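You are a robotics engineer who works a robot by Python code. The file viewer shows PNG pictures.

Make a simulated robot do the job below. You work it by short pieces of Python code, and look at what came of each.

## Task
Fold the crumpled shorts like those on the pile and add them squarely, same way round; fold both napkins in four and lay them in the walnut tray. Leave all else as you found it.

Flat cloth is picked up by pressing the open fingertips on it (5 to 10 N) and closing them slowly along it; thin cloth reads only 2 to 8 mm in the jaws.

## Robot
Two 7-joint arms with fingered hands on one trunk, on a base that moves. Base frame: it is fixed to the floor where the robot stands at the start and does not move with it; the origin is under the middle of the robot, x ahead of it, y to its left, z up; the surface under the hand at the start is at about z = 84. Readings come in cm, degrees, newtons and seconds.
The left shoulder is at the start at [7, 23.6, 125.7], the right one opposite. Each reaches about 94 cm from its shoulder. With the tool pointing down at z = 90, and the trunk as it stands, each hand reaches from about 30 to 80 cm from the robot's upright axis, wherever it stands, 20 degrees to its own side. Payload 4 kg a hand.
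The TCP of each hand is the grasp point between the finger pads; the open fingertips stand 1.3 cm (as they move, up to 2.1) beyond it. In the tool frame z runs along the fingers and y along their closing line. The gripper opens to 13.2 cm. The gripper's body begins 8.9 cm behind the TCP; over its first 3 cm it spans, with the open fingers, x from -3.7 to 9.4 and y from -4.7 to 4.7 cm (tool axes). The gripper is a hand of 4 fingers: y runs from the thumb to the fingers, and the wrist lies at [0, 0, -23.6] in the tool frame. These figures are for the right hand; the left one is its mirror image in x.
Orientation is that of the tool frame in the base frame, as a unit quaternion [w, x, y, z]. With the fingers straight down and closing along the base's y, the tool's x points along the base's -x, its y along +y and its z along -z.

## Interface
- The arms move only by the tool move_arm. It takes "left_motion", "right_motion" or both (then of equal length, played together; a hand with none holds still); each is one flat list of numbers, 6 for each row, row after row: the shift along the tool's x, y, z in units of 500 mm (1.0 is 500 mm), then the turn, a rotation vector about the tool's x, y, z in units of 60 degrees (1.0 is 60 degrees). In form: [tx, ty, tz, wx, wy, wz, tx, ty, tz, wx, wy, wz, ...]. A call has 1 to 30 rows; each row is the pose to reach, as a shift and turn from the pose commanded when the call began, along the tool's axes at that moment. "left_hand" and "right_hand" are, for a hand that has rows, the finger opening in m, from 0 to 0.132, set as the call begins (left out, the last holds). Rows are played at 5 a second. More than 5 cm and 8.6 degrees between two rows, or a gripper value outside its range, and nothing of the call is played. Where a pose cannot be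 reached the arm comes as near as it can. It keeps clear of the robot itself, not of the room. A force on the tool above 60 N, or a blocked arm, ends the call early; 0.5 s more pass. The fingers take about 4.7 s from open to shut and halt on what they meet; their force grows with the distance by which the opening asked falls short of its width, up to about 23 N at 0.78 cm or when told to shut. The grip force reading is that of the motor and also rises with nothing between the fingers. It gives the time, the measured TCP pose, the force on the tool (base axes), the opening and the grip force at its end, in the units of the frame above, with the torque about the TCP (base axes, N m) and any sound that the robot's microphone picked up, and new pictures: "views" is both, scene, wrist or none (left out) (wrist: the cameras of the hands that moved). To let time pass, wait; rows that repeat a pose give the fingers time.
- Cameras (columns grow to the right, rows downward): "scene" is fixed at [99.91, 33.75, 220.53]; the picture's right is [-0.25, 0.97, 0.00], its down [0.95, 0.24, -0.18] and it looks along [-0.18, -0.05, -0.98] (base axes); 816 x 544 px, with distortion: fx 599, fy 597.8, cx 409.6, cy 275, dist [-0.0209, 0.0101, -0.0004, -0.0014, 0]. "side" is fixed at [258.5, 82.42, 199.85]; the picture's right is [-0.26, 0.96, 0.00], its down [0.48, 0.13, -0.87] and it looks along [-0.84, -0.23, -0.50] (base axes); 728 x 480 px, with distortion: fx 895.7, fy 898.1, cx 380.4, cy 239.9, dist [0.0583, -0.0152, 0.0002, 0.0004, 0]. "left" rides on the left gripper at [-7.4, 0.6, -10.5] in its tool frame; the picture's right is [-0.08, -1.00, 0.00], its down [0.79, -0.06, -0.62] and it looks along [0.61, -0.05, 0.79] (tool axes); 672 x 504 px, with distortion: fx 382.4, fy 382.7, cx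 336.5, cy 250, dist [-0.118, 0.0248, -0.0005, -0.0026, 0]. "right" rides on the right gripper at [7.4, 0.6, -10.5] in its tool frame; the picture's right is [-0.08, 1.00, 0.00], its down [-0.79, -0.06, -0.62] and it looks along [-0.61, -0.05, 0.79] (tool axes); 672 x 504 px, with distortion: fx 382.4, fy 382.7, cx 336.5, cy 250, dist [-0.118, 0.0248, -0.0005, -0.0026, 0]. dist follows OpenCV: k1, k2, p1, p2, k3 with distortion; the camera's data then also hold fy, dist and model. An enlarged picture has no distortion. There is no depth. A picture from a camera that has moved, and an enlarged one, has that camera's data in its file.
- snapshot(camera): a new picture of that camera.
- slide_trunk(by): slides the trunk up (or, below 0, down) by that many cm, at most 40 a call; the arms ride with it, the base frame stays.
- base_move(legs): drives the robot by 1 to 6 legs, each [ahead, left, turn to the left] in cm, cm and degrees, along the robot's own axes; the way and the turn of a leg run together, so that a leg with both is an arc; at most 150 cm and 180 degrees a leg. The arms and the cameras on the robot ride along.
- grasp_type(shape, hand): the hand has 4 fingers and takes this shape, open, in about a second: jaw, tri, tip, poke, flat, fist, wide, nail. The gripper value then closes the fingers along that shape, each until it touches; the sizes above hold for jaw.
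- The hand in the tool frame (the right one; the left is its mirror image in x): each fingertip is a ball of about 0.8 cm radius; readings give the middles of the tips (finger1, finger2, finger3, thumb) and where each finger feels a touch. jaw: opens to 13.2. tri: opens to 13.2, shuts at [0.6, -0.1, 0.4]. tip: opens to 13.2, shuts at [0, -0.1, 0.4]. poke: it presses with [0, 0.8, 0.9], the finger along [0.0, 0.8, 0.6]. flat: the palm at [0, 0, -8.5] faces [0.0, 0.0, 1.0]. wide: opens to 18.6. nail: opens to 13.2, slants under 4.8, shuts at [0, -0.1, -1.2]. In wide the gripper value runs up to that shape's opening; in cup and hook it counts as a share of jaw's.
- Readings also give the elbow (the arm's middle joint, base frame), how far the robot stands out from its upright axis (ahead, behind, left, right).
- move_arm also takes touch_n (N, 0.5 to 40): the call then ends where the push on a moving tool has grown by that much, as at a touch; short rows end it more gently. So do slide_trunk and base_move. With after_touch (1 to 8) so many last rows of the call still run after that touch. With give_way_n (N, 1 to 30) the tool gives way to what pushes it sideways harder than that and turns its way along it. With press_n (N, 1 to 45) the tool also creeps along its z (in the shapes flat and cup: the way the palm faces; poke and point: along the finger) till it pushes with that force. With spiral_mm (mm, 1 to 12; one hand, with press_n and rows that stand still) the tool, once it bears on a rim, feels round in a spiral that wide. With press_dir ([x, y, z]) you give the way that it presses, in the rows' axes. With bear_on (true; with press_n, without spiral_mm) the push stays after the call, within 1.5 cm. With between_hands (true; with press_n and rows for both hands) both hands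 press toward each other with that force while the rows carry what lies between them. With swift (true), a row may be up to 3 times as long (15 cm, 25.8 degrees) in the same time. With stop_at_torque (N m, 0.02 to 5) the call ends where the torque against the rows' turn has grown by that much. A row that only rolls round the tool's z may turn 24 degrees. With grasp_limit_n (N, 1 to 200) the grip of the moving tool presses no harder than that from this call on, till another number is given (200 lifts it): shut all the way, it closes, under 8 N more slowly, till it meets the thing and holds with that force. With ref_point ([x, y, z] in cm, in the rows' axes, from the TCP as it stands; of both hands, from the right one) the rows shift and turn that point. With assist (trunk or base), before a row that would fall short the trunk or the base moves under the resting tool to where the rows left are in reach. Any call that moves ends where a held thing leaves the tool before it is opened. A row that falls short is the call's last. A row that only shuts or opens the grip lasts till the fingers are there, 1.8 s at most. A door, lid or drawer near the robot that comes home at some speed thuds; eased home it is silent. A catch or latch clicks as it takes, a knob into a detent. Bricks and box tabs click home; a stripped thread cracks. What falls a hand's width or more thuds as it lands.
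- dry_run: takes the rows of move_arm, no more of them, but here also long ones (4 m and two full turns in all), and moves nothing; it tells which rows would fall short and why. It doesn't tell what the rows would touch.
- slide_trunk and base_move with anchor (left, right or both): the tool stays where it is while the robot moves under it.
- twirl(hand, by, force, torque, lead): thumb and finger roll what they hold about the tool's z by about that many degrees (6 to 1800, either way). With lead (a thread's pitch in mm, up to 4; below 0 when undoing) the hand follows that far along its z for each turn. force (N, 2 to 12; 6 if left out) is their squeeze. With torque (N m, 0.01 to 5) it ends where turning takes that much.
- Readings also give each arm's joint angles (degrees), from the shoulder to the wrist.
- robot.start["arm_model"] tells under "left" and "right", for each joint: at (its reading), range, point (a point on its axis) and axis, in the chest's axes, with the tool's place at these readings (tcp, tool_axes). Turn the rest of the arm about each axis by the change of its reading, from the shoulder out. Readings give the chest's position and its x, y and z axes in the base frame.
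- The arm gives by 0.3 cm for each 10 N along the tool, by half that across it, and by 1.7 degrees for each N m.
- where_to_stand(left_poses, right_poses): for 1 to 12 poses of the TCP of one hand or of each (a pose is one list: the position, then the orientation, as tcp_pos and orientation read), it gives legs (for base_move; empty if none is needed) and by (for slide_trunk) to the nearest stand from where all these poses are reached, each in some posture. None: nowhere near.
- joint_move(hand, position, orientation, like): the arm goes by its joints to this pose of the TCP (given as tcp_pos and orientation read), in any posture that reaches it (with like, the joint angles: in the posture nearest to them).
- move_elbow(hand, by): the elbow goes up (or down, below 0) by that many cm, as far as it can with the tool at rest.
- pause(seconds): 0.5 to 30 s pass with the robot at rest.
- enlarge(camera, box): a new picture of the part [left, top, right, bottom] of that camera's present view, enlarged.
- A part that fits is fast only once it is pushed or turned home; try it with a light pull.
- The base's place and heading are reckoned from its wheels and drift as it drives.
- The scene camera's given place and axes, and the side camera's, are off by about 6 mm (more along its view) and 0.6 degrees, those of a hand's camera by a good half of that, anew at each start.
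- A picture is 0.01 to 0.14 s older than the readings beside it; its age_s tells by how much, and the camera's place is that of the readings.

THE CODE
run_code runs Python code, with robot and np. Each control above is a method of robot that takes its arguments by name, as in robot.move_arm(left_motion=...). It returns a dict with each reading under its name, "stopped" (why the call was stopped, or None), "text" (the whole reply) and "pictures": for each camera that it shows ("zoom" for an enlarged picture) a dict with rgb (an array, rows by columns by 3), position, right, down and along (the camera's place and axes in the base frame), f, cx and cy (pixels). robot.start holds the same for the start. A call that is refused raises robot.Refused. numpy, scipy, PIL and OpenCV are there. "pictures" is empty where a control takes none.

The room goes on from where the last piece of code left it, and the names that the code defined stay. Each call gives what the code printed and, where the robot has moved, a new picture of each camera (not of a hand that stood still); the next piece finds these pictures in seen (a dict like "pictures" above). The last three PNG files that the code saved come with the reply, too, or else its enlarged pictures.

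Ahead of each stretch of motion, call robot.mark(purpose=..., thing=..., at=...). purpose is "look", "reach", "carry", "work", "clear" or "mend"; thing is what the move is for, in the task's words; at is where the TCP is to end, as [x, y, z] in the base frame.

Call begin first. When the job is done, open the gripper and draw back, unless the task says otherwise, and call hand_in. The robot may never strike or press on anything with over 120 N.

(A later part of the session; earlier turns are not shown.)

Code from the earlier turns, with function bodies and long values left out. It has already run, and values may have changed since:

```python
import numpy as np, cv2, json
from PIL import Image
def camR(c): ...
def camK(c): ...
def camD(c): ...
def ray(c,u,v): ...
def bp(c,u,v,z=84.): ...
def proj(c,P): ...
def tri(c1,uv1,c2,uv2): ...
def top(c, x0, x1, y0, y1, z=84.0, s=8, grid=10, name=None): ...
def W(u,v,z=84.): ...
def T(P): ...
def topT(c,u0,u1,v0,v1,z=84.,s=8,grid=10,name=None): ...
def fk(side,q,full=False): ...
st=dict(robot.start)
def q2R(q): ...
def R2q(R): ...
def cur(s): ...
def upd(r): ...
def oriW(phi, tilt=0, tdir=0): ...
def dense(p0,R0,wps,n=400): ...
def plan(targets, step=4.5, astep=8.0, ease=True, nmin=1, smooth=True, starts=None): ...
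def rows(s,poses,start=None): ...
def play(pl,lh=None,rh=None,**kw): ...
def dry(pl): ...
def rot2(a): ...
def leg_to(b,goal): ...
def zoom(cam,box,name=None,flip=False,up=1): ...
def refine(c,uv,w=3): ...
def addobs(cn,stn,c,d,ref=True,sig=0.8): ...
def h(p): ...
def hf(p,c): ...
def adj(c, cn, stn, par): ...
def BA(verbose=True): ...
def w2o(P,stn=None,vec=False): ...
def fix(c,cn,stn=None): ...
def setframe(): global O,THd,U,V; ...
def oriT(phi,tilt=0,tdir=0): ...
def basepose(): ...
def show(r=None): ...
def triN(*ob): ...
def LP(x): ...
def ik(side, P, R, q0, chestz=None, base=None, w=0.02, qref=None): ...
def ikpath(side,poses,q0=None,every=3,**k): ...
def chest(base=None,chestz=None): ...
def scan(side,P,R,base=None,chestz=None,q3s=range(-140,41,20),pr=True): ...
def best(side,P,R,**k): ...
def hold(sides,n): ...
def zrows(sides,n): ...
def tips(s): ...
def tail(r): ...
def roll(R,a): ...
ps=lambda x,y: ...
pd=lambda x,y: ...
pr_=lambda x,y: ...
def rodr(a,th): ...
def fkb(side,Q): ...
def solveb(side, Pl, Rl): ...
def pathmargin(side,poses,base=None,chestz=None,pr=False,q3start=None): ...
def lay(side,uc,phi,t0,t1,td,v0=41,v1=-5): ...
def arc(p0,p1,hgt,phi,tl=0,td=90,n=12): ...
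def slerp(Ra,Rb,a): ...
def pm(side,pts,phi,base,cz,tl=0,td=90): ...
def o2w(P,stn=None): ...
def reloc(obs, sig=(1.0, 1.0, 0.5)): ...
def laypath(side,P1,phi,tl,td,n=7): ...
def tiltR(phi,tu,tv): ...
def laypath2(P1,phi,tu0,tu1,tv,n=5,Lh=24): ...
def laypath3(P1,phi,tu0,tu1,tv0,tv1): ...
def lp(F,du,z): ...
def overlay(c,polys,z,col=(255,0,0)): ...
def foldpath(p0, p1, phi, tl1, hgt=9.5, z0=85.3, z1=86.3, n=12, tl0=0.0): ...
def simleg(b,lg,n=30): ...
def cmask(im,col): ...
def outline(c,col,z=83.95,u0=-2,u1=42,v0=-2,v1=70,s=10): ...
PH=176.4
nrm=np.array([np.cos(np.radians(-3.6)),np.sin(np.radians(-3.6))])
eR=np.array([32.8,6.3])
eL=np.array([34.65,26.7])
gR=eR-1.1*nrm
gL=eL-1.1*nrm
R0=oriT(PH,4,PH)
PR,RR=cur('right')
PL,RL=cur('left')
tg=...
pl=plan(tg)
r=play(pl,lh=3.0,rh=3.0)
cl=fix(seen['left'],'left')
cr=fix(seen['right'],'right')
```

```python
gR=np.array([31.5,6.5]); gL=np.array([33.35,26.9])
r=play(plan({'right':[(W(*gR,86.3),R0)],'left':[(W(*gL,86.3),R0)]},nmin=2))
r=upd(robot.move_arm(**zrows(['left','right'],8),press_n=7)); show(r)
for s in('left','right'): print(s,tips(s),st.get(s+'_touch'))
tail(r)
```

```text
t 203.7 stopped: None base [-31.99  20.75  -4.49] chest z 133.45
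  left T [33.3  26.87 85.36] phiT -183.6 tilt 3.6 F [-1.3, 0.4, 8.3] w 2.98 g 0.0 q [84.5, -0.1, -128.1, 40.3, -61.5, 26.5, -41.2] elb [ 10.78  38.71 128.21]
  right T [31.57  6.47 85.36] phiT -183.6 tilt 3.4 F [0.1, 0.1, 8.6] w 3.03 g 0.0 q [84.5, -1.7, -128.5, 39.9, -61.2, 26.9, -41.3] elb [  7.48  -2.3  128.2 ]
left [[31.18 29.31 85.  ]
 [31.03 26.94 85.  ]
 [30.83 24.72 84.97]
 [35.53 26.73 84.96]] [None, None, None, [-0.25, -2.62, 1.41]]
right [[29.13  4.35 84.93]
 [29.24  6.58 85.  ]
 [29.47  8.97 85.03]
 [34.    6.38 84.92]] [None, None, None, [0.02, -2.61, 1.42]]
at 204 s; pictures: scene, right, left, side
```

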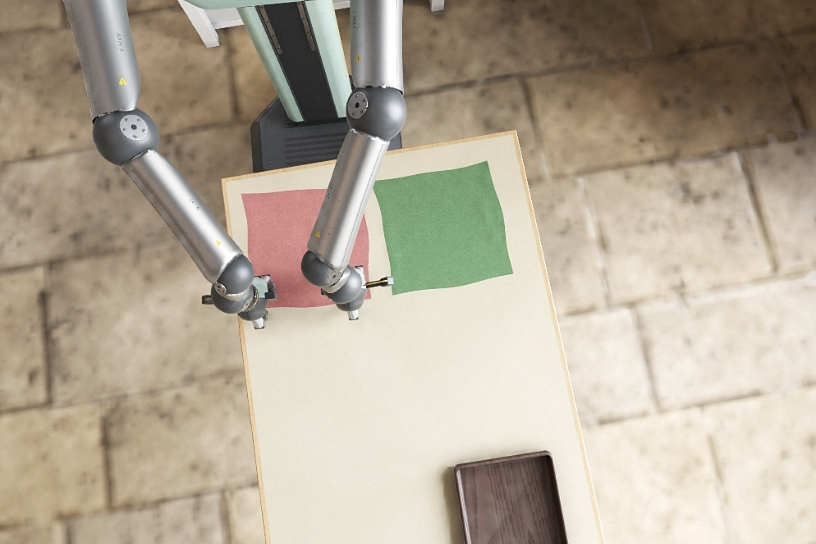

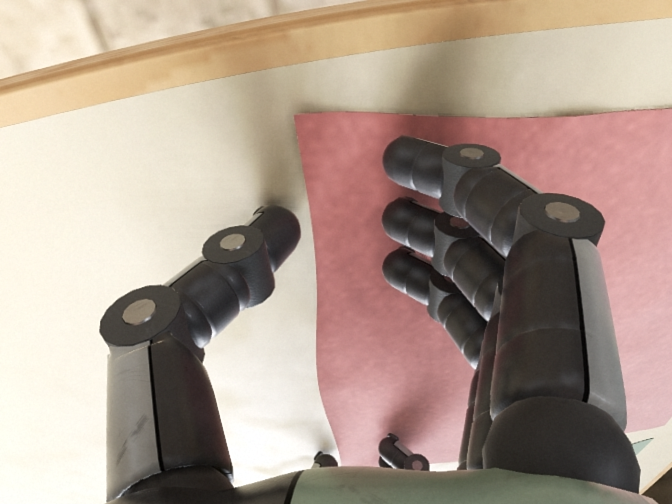

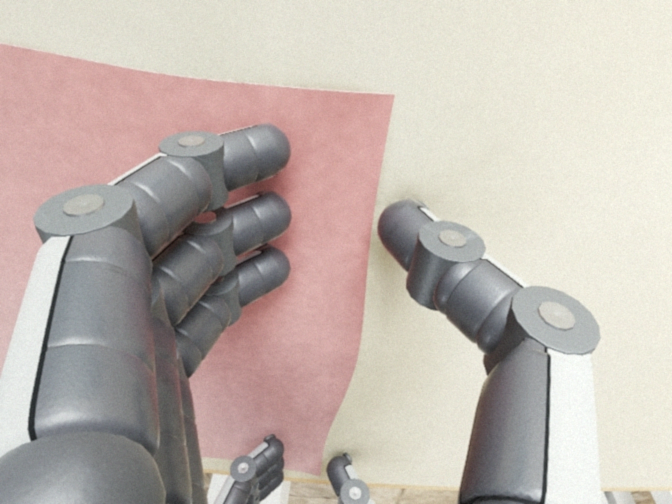

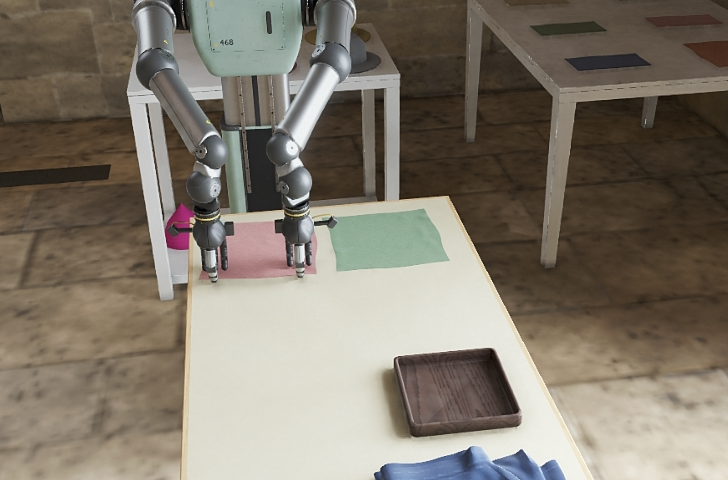

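```python
def cop(s):
    F=np.array(st.get(s+'_mean force',st[s+'_force']),float); M=np.array(st[s+'_torque'],float)*100; P,R=cur(s)
    Ft=R.T@np.array(st[s+'_force'],float); Mt=R.T@M
    # contact at tool z=1.3: Mx = y*Fz - z*Fy ; My = z*Fx - x*Fz
    return dict(Ft=Ft.round(1),Mt=Mt.round(1),y=round((Mt[0]+1.3*Ft[1])/Ft[2],2),x=round((1.3*Ft[0]-Mt[1])/Ft[2],2))
for s in('left','right'): print(s,cop(s),st[s+'_torque'])
print(r['text'][:1500])
zoom('side',[190,240,330,295],'a.png',up=2)
zoom('left',[220,110,450,300],'b.png')
```

```text
left {'Ft': array([-0.8,  1.6, -8.2]), 'Mt': array([23.1,  0.5, -2. ]), 'y': np.float64(-3.07), 'x': np.float64(0.19)} [0.07, -0.22, 0.02]
right {'Ft': array([-0.1,  0.4, -8.6]), 'Mt': array([21.2,  2.9,  0.1]), 'y': np.float64(-2.52), 'x': np.float64(0.35)} [0.04, -0.21, 0.0]
t: 203.7
left_tcp_pos: [87.62, 13.89, 85.36]
left_orientation: [0.025, 0.812, -0.583, -0.019]
left_force: [-1.3, 0.4, 8.3]
left_mean force: [-0.18, 0.12, 4.52]
left_torque: [0.07, -0.22, 0.02]
left_width: 2.98
left_gripper_force: 0.0
left_shape: jaw
left_fingertips: [[-2.3, 2.25, 0.51], [0.07, 2.25, 0.5], [2.3, 2.3, 0.53], [0.0, -2.25, 0.26]]
left_touch: [-, -, -, [-0.25, -2.62, 1.41]]
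left_joint angles: [84.5, -0.1, -128.1, 40.3, -61.5, 26.5, -41.2]
left_elbow: [62.29, 16.3, 128.21]
right_tcp_pos: [93.75, -5.64, 85.36]
right_orientation: [0.024, 0.812, -0.583, -0.018]
right_force: [0.1, 0.1, 8.6]
right_mean force: [0.47, 0.22, 4.1]
right_torque: [0.04, -0.21, 0.0]
right_width: 3.03
right_gripper_force: 0.0
right_shape: jaw
right_fingertips: [[2.27, 2.27, 0.56], [0.04, 2.3, 0.5], [-2.36, 2.23, 0.47], [-0.06, -2.46, 0.29]]
right_touch: [-, -, -, [0.02, -2.61, 1.42]]
right_joint angles: [84.5, -1.7, -128.5, 39.9, -61.2, 26.9, -41.3]
right_elbow: [74.79, -22.9, 128.2]
left joints allow a turn about the tool's z of: [140.0, -240.0]
right joints allow a turn about the tool's z of: [240.0, -140.0]
trunk travel left (down, up): [-81.4, 12.6]
robot x, y, heading: [29.53, -16.54, 17.8]
stands out: [72.0, 29.0, 31.0, 30.0]
chest position: [29.75, -16.34, 133.45]
chest axes: [[0.9517, 0.3071, -0.0029], [-0.3071, 0.9517, -0.0001], [0.0027, 0.001, 1.0]]
at 204 s; pictures: a.png, b.png
```

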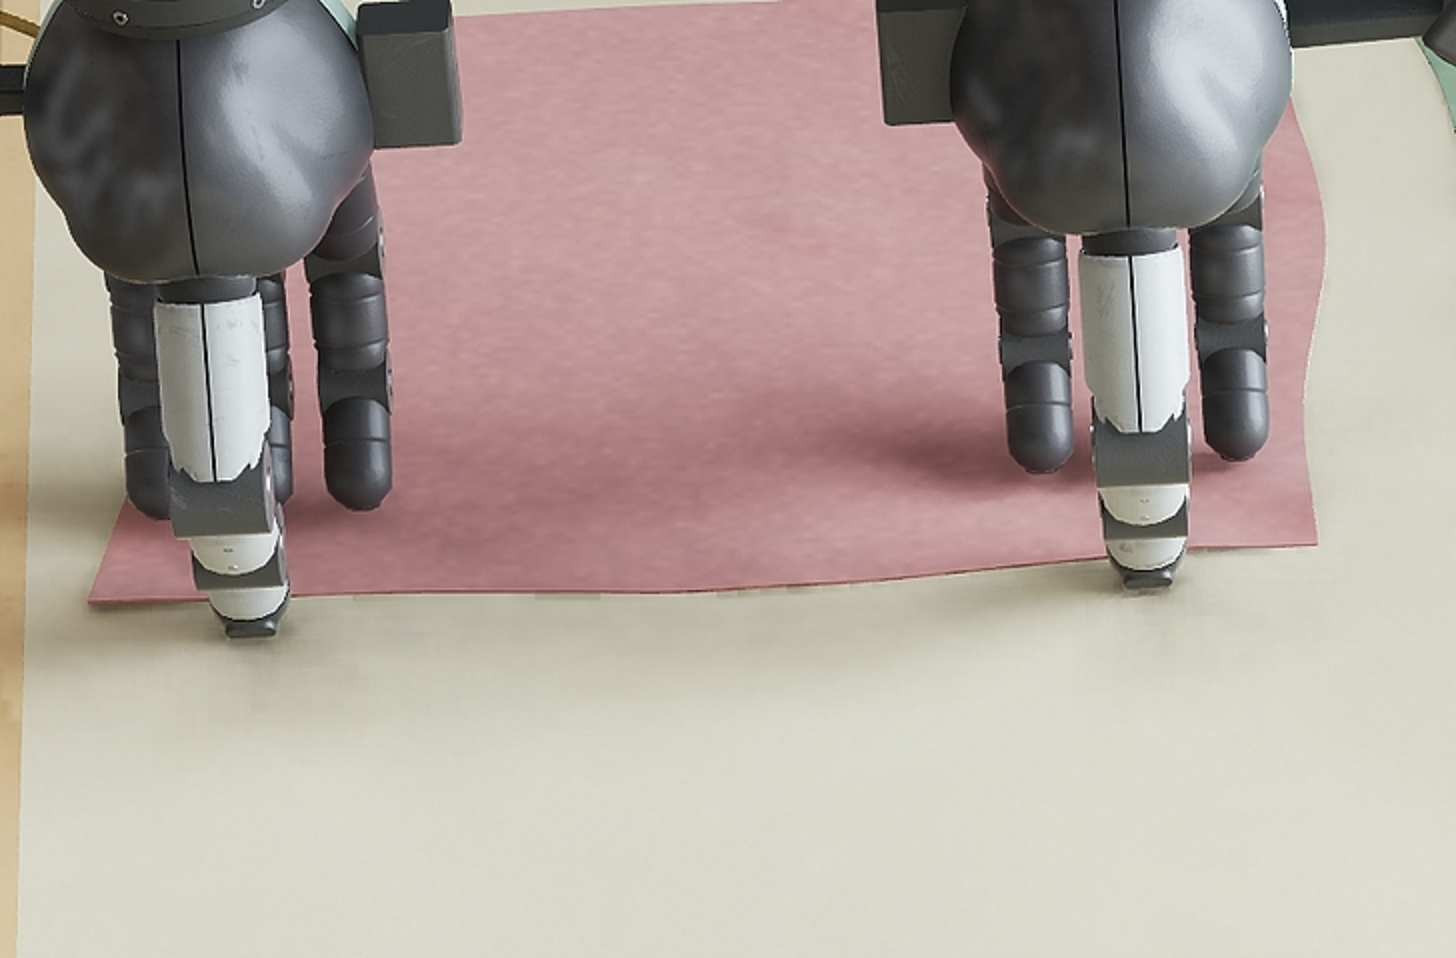

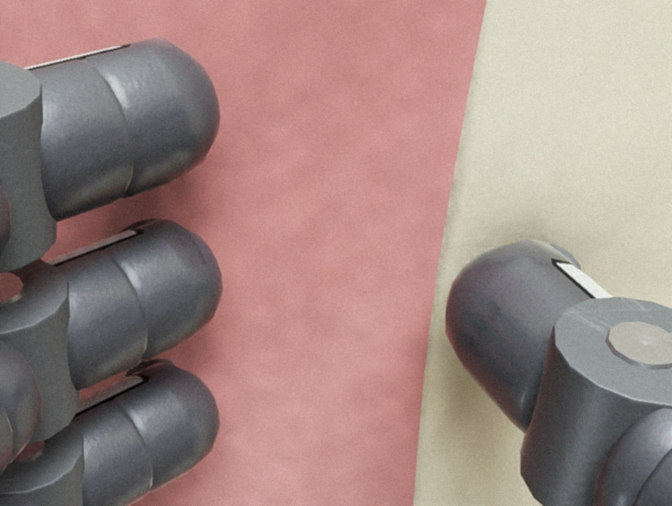

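```python
def rotrows(deg,n,nr=2): 
    o=[]
    for i in range(n): o+=[0,0,0,deg/60*min(1,(i+1)/nr),0,0]
    return o
r=upd(robot.move_arm(left_motion=rotrows(2.5,3),right_motion=rotrows(2.5,3),press_n=7))
for s in('left','right'): print(s,cop(s),st[s+'_touch'])
if all(cop(s)['y']>-1.8 for s in('left','right')):
    r=upd(robot.move_arm(**zrows(['left','right'],9),left_hand=0,right_hand=0,press_n=6)); show(r)
    for s in('left','right'): print(s,tips(s),st[s+'_touch'])
zoom('side',[190,240,330,295],'a.png',up=2)
```

```text
left {'Ft': array([-0.1,  2.2, -5.4]), 'Mt': array([13.9, -3.7, -2.1]), 'y': np.float64(-3.13), 'x': np.float64(-0.67)} [None, None, None, [-0.24, -2.78, 1.5]]
right {'Ft': array([-0.2,  1.3, -6.3]), 'Mt': array([12.6,  0. ,  0. ]), 'y': np.float64(-2.28), 'x': np.float64(0.04)} [None, None, None, [-0.11, -2.75, 1.5]]
at 205 s; pictures: scene, side, a.png
```

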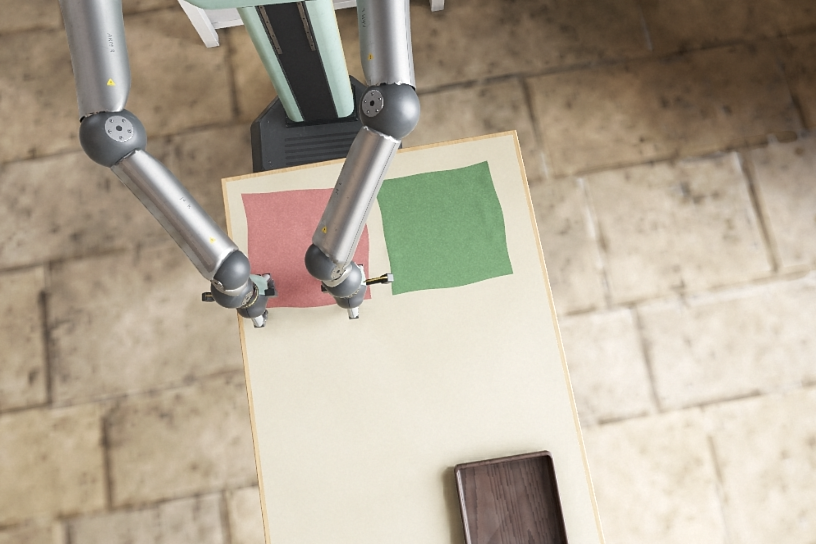

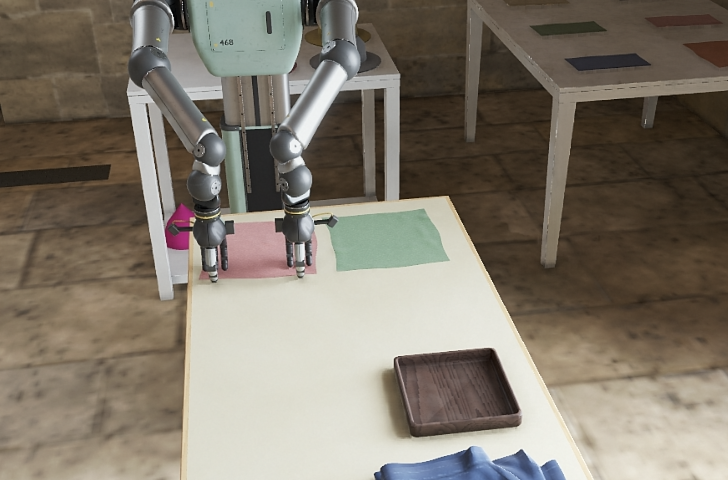

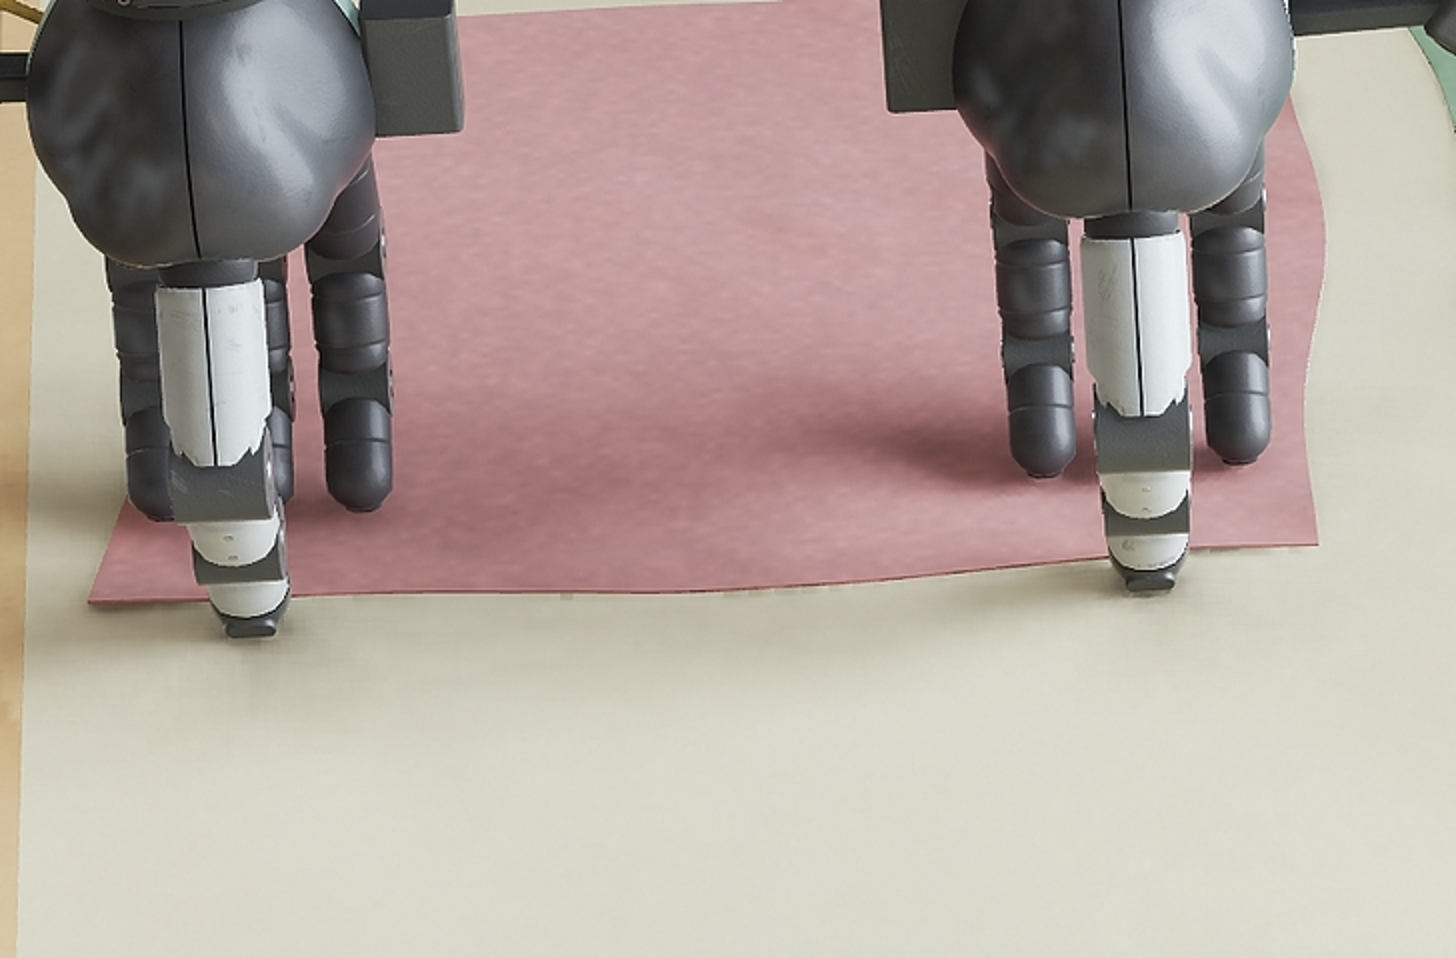

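```python
show()
for s in('left','right'): print(s,tips(s),st[s+'_fingertips'])
zoom('side',[282,258,322,285],'a.png',up=1)
zoom('left',[230,110,342,200],'b.png'); zoom('right',[350,120,462,210],'c.png')
```

```text
t 204.8 stopped: None base [-31.99  20.75  -4.49] chest z 133.45
  left T [33.19 26.95 85.28] phiT -183.6 tilt 1.1 F [-2.0, -0.6, 5.4] w 3.08 g 0.0 q [85.5, 3.8, -125.0, 47.9, -60.0, 20.0, -38.6] elb [ 11.17  40.93 128.99]
  right T [31.43  6.5  85.37] phiT -183.7 tilt 1.4 F [-1.1, -0.2, 6.3] w 2.91 g 0.1 q [85.4, 1.4, -125.8, 46.3, -60.2, 21.1, -39.0] elb [  7.62  -4.09 128.91]
left [[31.08 29.38 84.81]
 [30.94 27.02 84.82]
 [30.75 24.79 84.8 ]
 [35.71 26.79 84.85]] [[-2.3, 2.25, 0.51], [0.07, 2.25, 0.5], [2.3, 2.3, 0.53], [0.0, -2.53, 0.38]]
right [[29.    4.38 84.87]
 [29.12  6.61 84.93]
 [29.34  9.   84.95]
 [33.78  6.35 84.87]] [[2.27, 2.27, 0.56], [0.04, 2.3, 0.5], [-2.36, 2.23, 0.47], [-0.01, -2.37, 0.44]]
at 205 s; pictures: a.png, b.png, c.png
```

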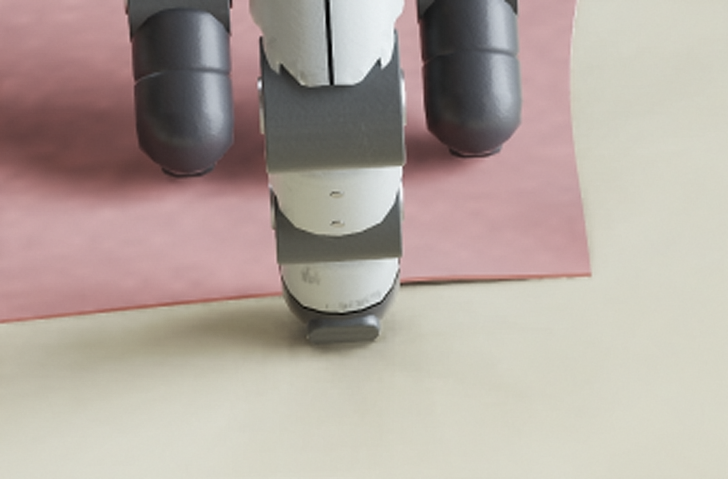

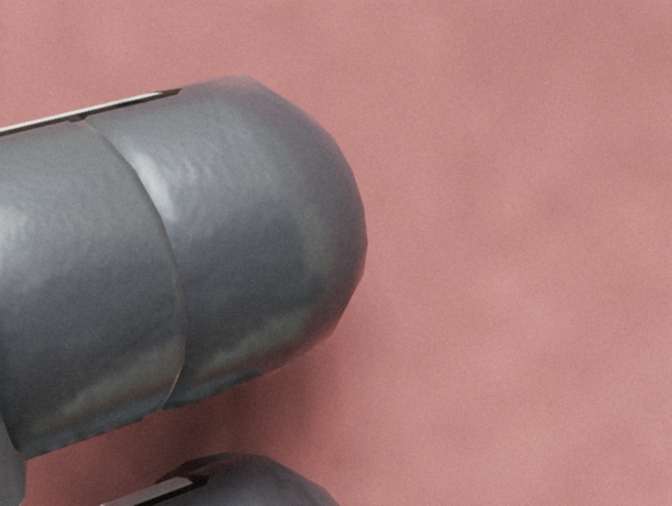

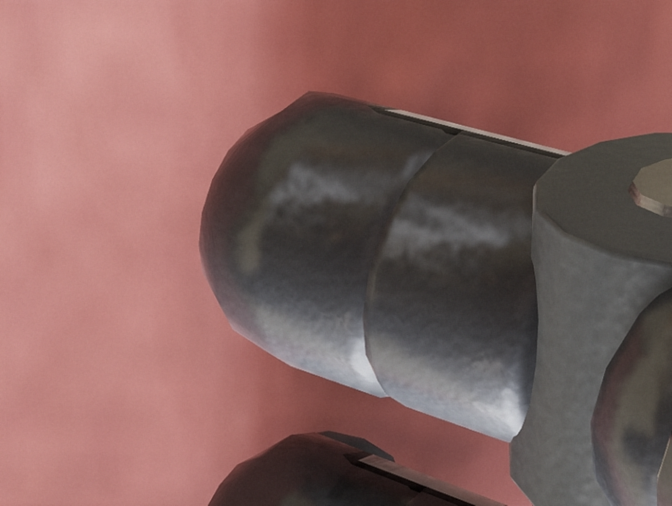

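```python
r=upd(robot.move_arm(left_motion=rotrows(2.8,3),right_motion=rotrows(3.3,3),press_n=7.5))
for s in('left','right'): print(s,cop(s),st[s+'_touch'],tips(s)[:,2])
if all(cop(s)['y']>-1.6 for s in('left','right')):
    r=upd(robot.move_arm(**zrows(['left','right'],9),left_hand=0,right_hand=0,press_n=6.5)); show(r)
    for s in('left','right'): print(s,tips(s),st[s+'_touch'])
zoom('side',[190,240,330,295],'a.png',up=2)
```

```text
left {'Ft': array([ 0. ,  1. , -7.9]), 'Mt': array([-16.7, -16.3,  -3.6]), 'y': np.float64(1.94), 'x': np.float64(-2.06)} [None, None, None, [-0.24, -2.78, 1.5]] [84.76 84.76 84.73 84.95]
right {'Ft': array([ 0.8,  0.3, -8.1]), 'Mt': array([-22.8,   1.8,  -1.2]), 'y': np.float64(2.77), 'x': np.float64(0.08)} [None, None, None, [-0.11, -2.75, 1.5]] [84.76 84.82 84.82 85.07]
t 209.7 stopped: None base [-31.99  20.75  -4.49] chest z 133.46
  left T [33.25 26.85 85.46] phiT -183.6 tilt 1.6 F [1.4, -0.4, 6.2] w 0.0 g 22.2 q [86.4, 6.6, -123.3, 53.9, -58.5, 14.7, -36.2] elb [ 11.29  42.62 129.6 ]
  right T [31.46  6.51 85.48] phiT -183.6 tilt 1.9 F [1.0, 1.3, 6.4] w 0.0 g 22.7 q [86.5, 4.7, -123.7, 53.7, -58.5, 14.5, -35.9] elb [  7.57  -6.03 129.61]
left [[34.07 29.06 85.54]
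 [32.18 26.91 84.63]
 [34.   24.43 85.54]
 [33.01 26.9  85.62]] [None, None, None, [-0.24, -2.78, 1.5]]
right [[32.11  4.17 85.5 ]
 [30.47  6.56 84.68]
 [32.51  8.77 85.63]
 [31.38  6.48 85.43]] [None, None, None, [-0.11, -2.75, 1.5]]
at 210 s; pictures: scene, right, left, side, a.png
```

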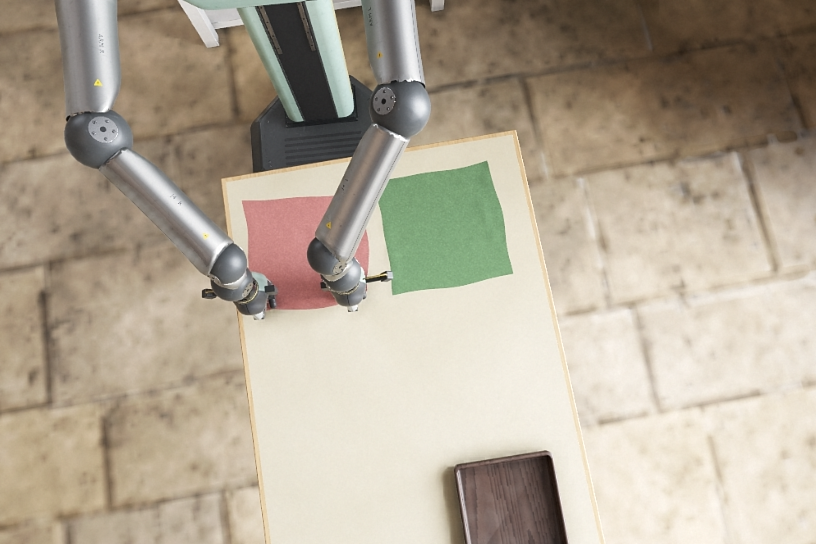

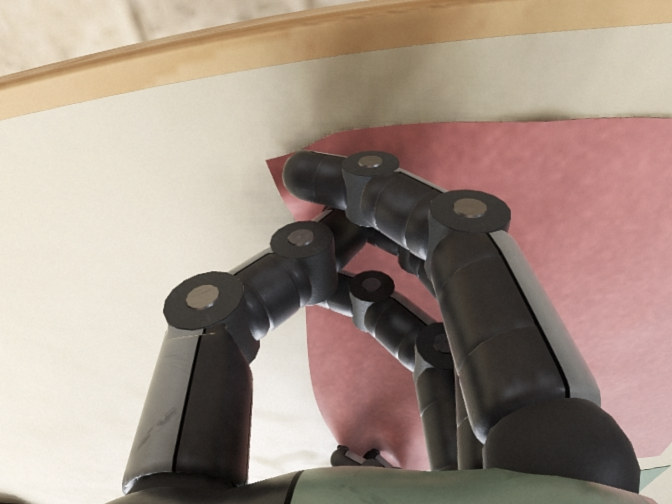

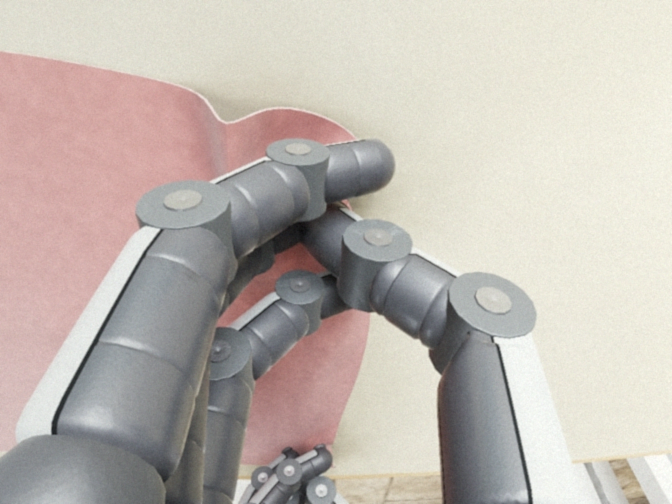

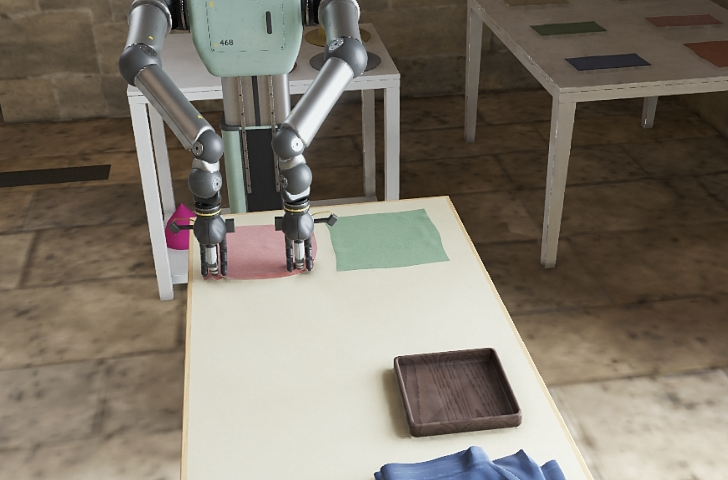

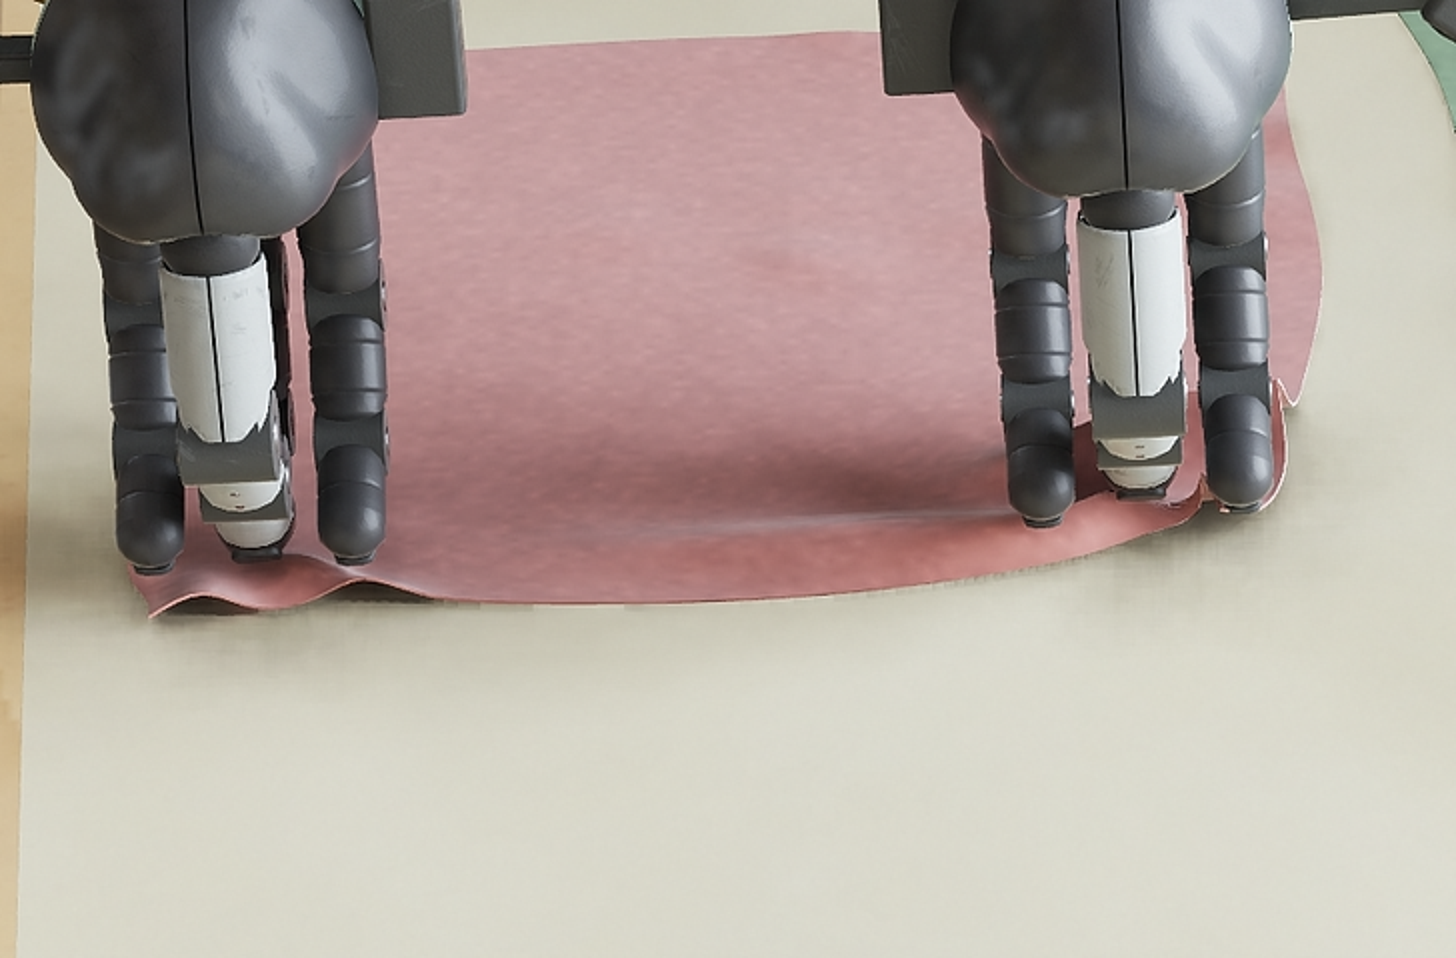

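```python
zoom('side',[194,260,240,290],'a.png',up=1)
z1=zoom('left',[200,90,430,330]); z2=zoom('right',[240,110,470,350])
Image.fromarray(np.hstack([z1['rgb'],z2['rgb']])).save('b.png')
zoom('side',[278,252,324,282],'c.png',up=1)
print(st['left_fingertips'],st['right_fingertips']); print(r['text'][:900])
```

```text
[[-2.26, -0.68, -0.07], [0.0, 1.1, 0.8], [2.36, -0.9, -0.04], [-0.04, 0.24, -0.17]] [[2.3, -0.79, 0.01], [0.01, 1.02, 0.77], [-2.32, -0.9, -0.13], [0.04, 0.08, 0.05]]
t: 209.7
left_tcp_pos: [87.58, 13.85, 85.46]
left_orientation: [-0.01, 0.812, -0.583, 0.01]
left_force: [1.4, -0.4, 6.2]
left_mean force: [1.14, -0.5, 7.09]
left_torque: [0.02, 0.0, 0.03]
left_width: 0.0
left_gripper_force: 22.2
left_shape: jaw
left_fingertips: [[-2.26, -0.68, -0.07], [0.0, 1.1, 0.8], [2.36, -0.9, -0.04], [-0.04, 0.24, -0.17]]
left_joint angles: [86.4, 6.6, -123.3, 53.9, -58.5, 14.7, -36.2]
left_elbow: [61.28, 20.11, 129.6]
right_tcp_pos: [93.64, -5.64, 85.48]
right_orientation: [-0.012, 0.812, -0.583, 0.011]
right_force: [1.0, 1.3, 6.4]
right_mean force: [1.17, 1.33, 6.92]
right_torque: [-0.04, 0.02, -0.02]
right_width: 0.0
right_gripper_force: 22.7
right_shape: jaw
right_fingertips: [[2.3, -0.79, 0.01], [0.01, 1.02, 0.77], [-2.32, -0.9, -0.13], [0.04, 0.08, 0.05]]
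right_joint angles: [86.5, 4.7, -123.7, 53.7, -58.5, 14.5, -35.9]
right_elbow: [76.29, -26.31, 129.61]
lef
at 210 s; pictures: a.png, b.png, c.png
```

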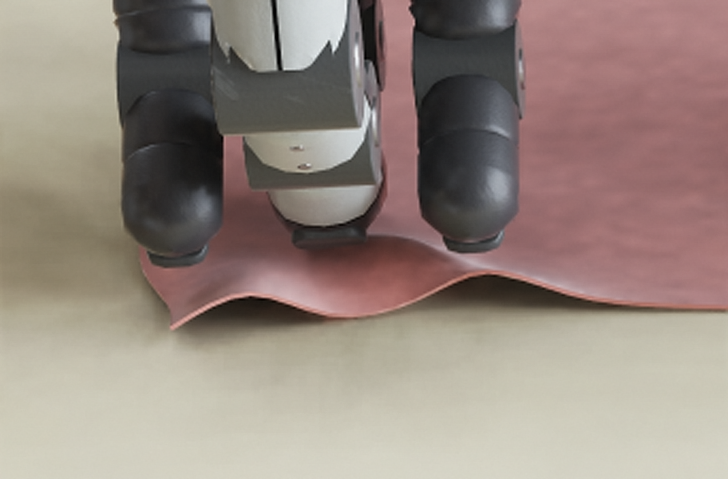

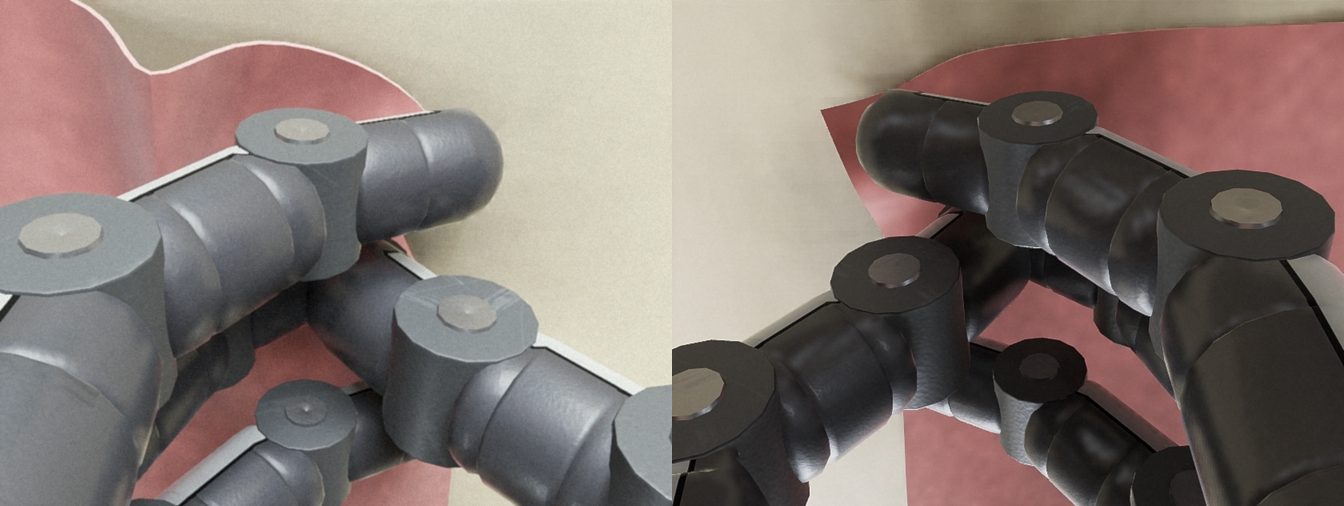

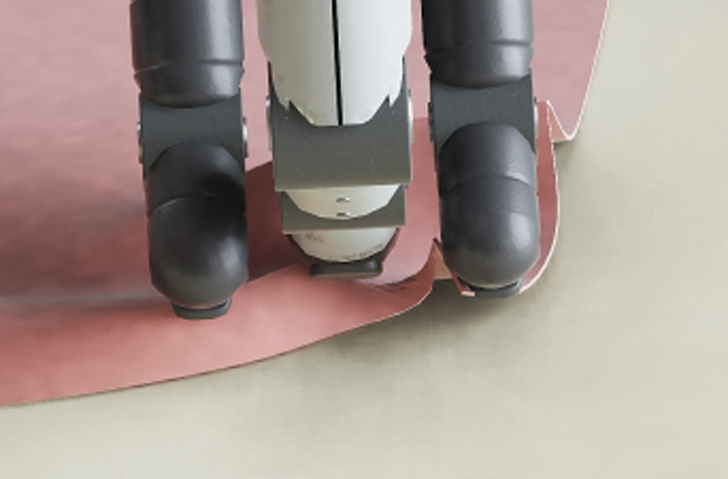

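```python
robot.mark(purpose='work',thing='pink napkin',at=LP(W(9,7.8,86.3)))
Ra=oriT(PH,5,PH-180)
tg={s:[(W(*(T(cur(s)[0])[:2]-0.7*nrm),89.3),Ra)] for s in('left','right')}
r=play(plan(tg,step=1.5,nmin=4)); show(r)
zoom('side',[190,235,330,295],'a.png',up=2)
```

```text
t 211.8 stopped: None base [-31.99  20.75  -4.49] chest z 133.46
  left T [32.51 26.94 88.98] phiT -183.8 tilt 4.6 F [0.1, -0.1, 0.0] w 0.0 g 2.8 q [91.0, 12.0, -120.2, 66.5, -59.8, 8.3, -31.6] elb [ 11.51  45.74 132.48]
  right T [30.65  6.48 88.92] phiT -183.6 tilt 4.9 F [0.0, 0.1, 0.0] w 0.0 g 3.6 q [91.0, 10.6, -120.4, 66.7, -59.4, 8.1, -31.4] elb [  7.33  -9.49 132.51]
at 212 s; pictures: scene, right, left, side, a.png
```

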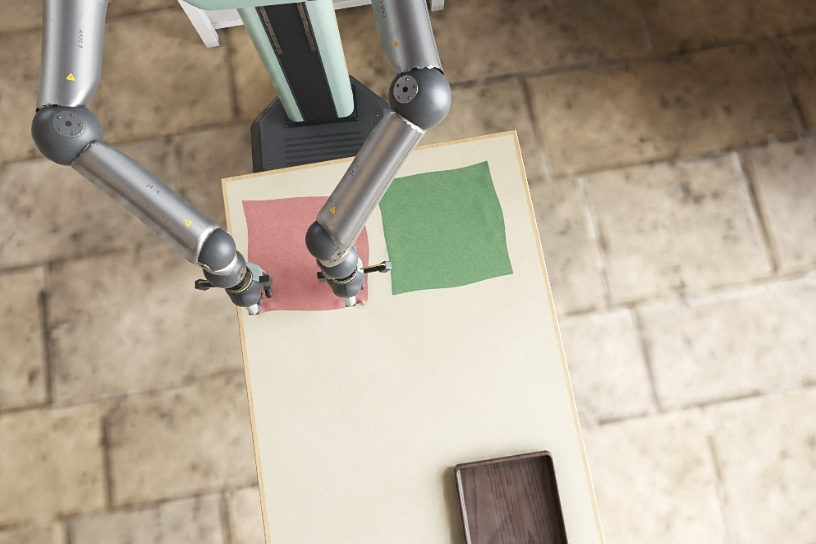

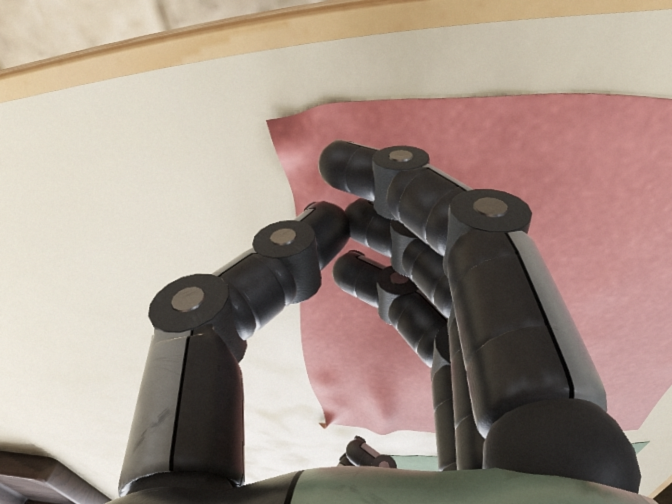

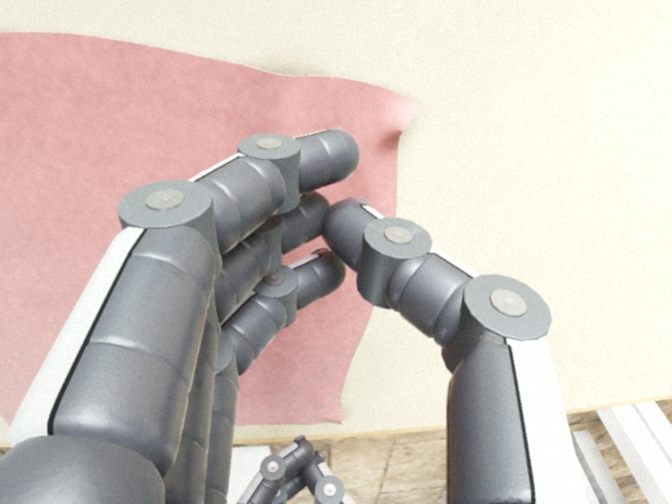

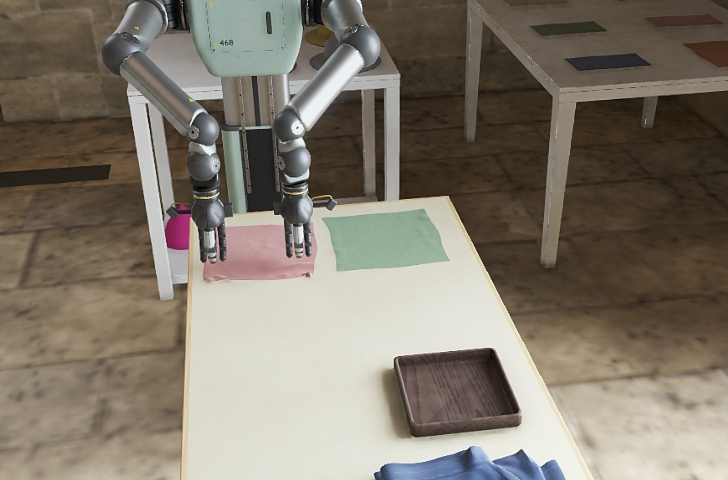

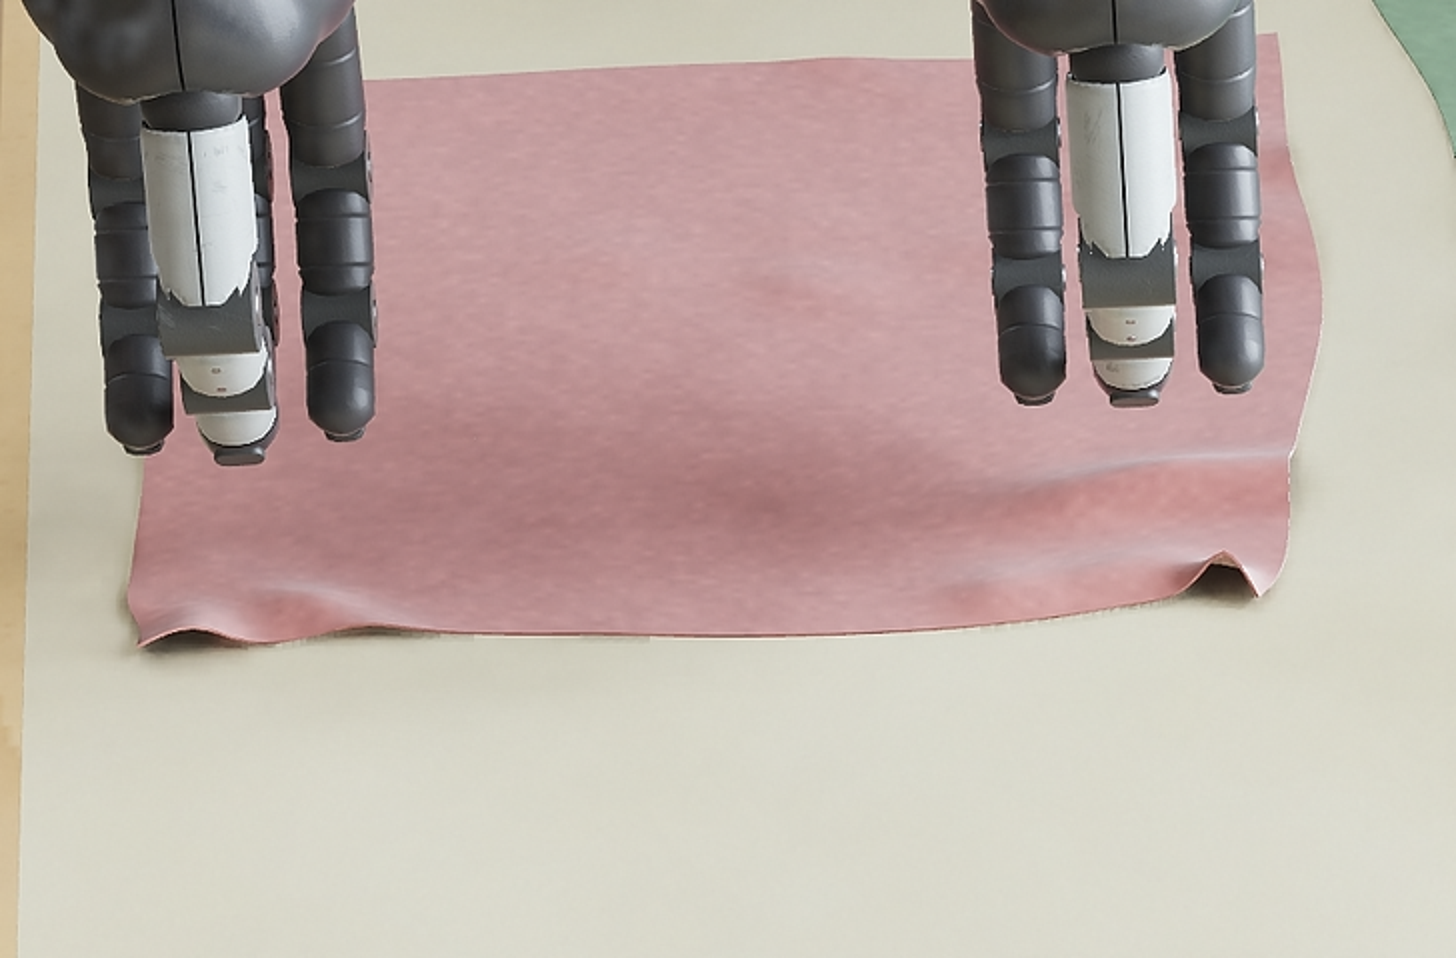

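```python
import io,contextlib
def qdry(pl):
    with contextlib.redirect_stdout(io.StringIO()): d=dry(pl)
    return d['text']
c0=np.array([18,17.0]); tv=np.array([-nrm[1],nrm[0]])
for lean in (0,5,10,15):
    for sp in (13,12,11,10,9,8):
        tg={'left':[(W(*(c0+tv*sp/2),90),oriT(PH,lean,-93.6))],'right':[(W(*(c0-tv*sp/2),90),oriT(PH,lean,86.4))]}
        t=qdry(plan(tg)); print(lean,sp,t.split('\n')[0][:200])
```

```text
0 13 every row is in reach
0 12 every row is in reach
0 11 every row is in reach
0 10 every row is in reach
0 9 every row is in reach
0 8 left hand would fall short: row 4, 5 (row 4: the arm would meet the other arm; short by 0.6 cm and 0.0 degrees; another posture of the arm reaches the last pose; with assist the robot looks for a plac
5 13 every row is in reach
5 12 every row is in reach
5 11 every row is in reach
5 10 every row is in reach
5 9 every row is in reach
5 8 every row is in reach
10 13 every row is in reach
10 12 every row is in reach
10 11 every row is in reach
10 10 every row is in reach
10 9 every row is in reach
10 8 every row is in reach
15 13 every row is in reach
15 12 every row is in reach
15 11 every row is in reach
15 10 every row is in reach
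15 9 every row is in reach
15 8 every row is in reach
at 212 s; pictures: scene, side
```

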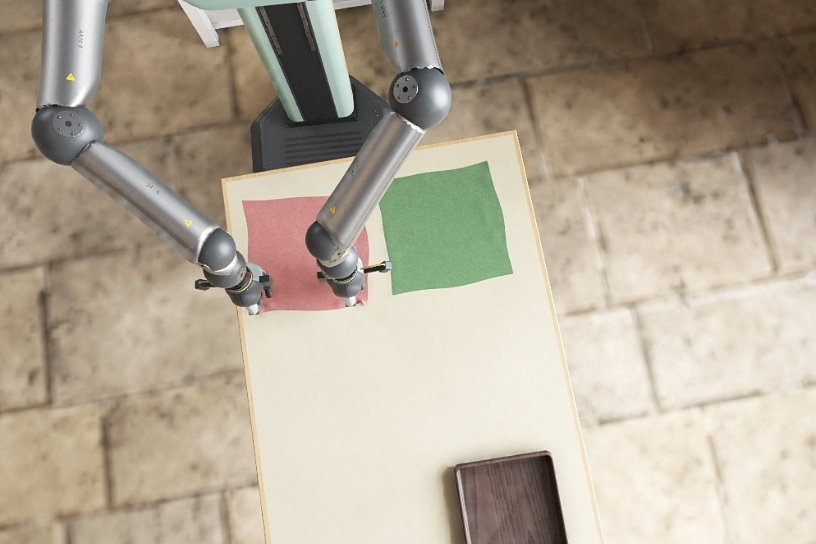

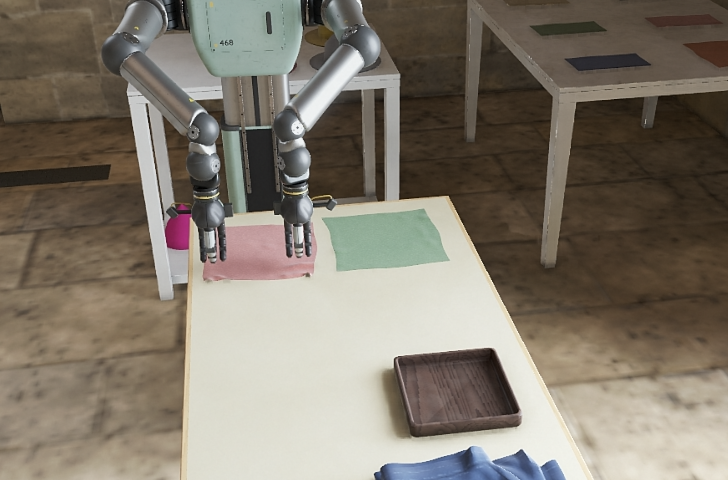

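```python
zs=zoom('scene',[225,160,400,330]); i1=topT(fix(zs,'scene'),-2,42,-2,40,83.95,16,5)
zd=zoom('side',[190,205,330,295]); i2=topT(fix(zd,'side'),-2,42,-2,40,83.95,16,5)
Image.fromarray(np.hstack([i1,i2])).save('a.png')
o,ar=outline(fix(zs,'scene'),'pink')
for v in (5,7,10,14,18,20,22):
    q=o[np.abs(o[:,1]-v)<0.06][:,0]; print('scene v %.0f u %.1f..%.1f'%(v,q.min(),q.max()))
o,ar=outline(fix(zd,'side'),'pink',z=83.85)
for v in (10,14,18,20,22,24,31,32):
    q=o[np.abs(o[:,1]-v)<0.06][:,0]
    if len(q): print('side v %.0f u %.1f..%.1f'%(v,q.min(),q.max()))
```

```text
scene v 5 u 6.5..21.9
scene v 7 u 6.9..33.7
scene v 10 u 7.3..33.9
scene v 14 u 7.6..34.7
scene v 18 u 8.0..35.5
scene v 20 u 8.2..35.7
scene v 22 u 8.5..35.9
side v 10 u 13.4..33.9
side v 14 u 16.9..34.7
side v 18 u 18.5..35.5
side v 20 u 19.8..34.5
side v 22 u 25.3..35.8
side v 24 u 27.8..35.8
at 212 s; pictures: a.png
```

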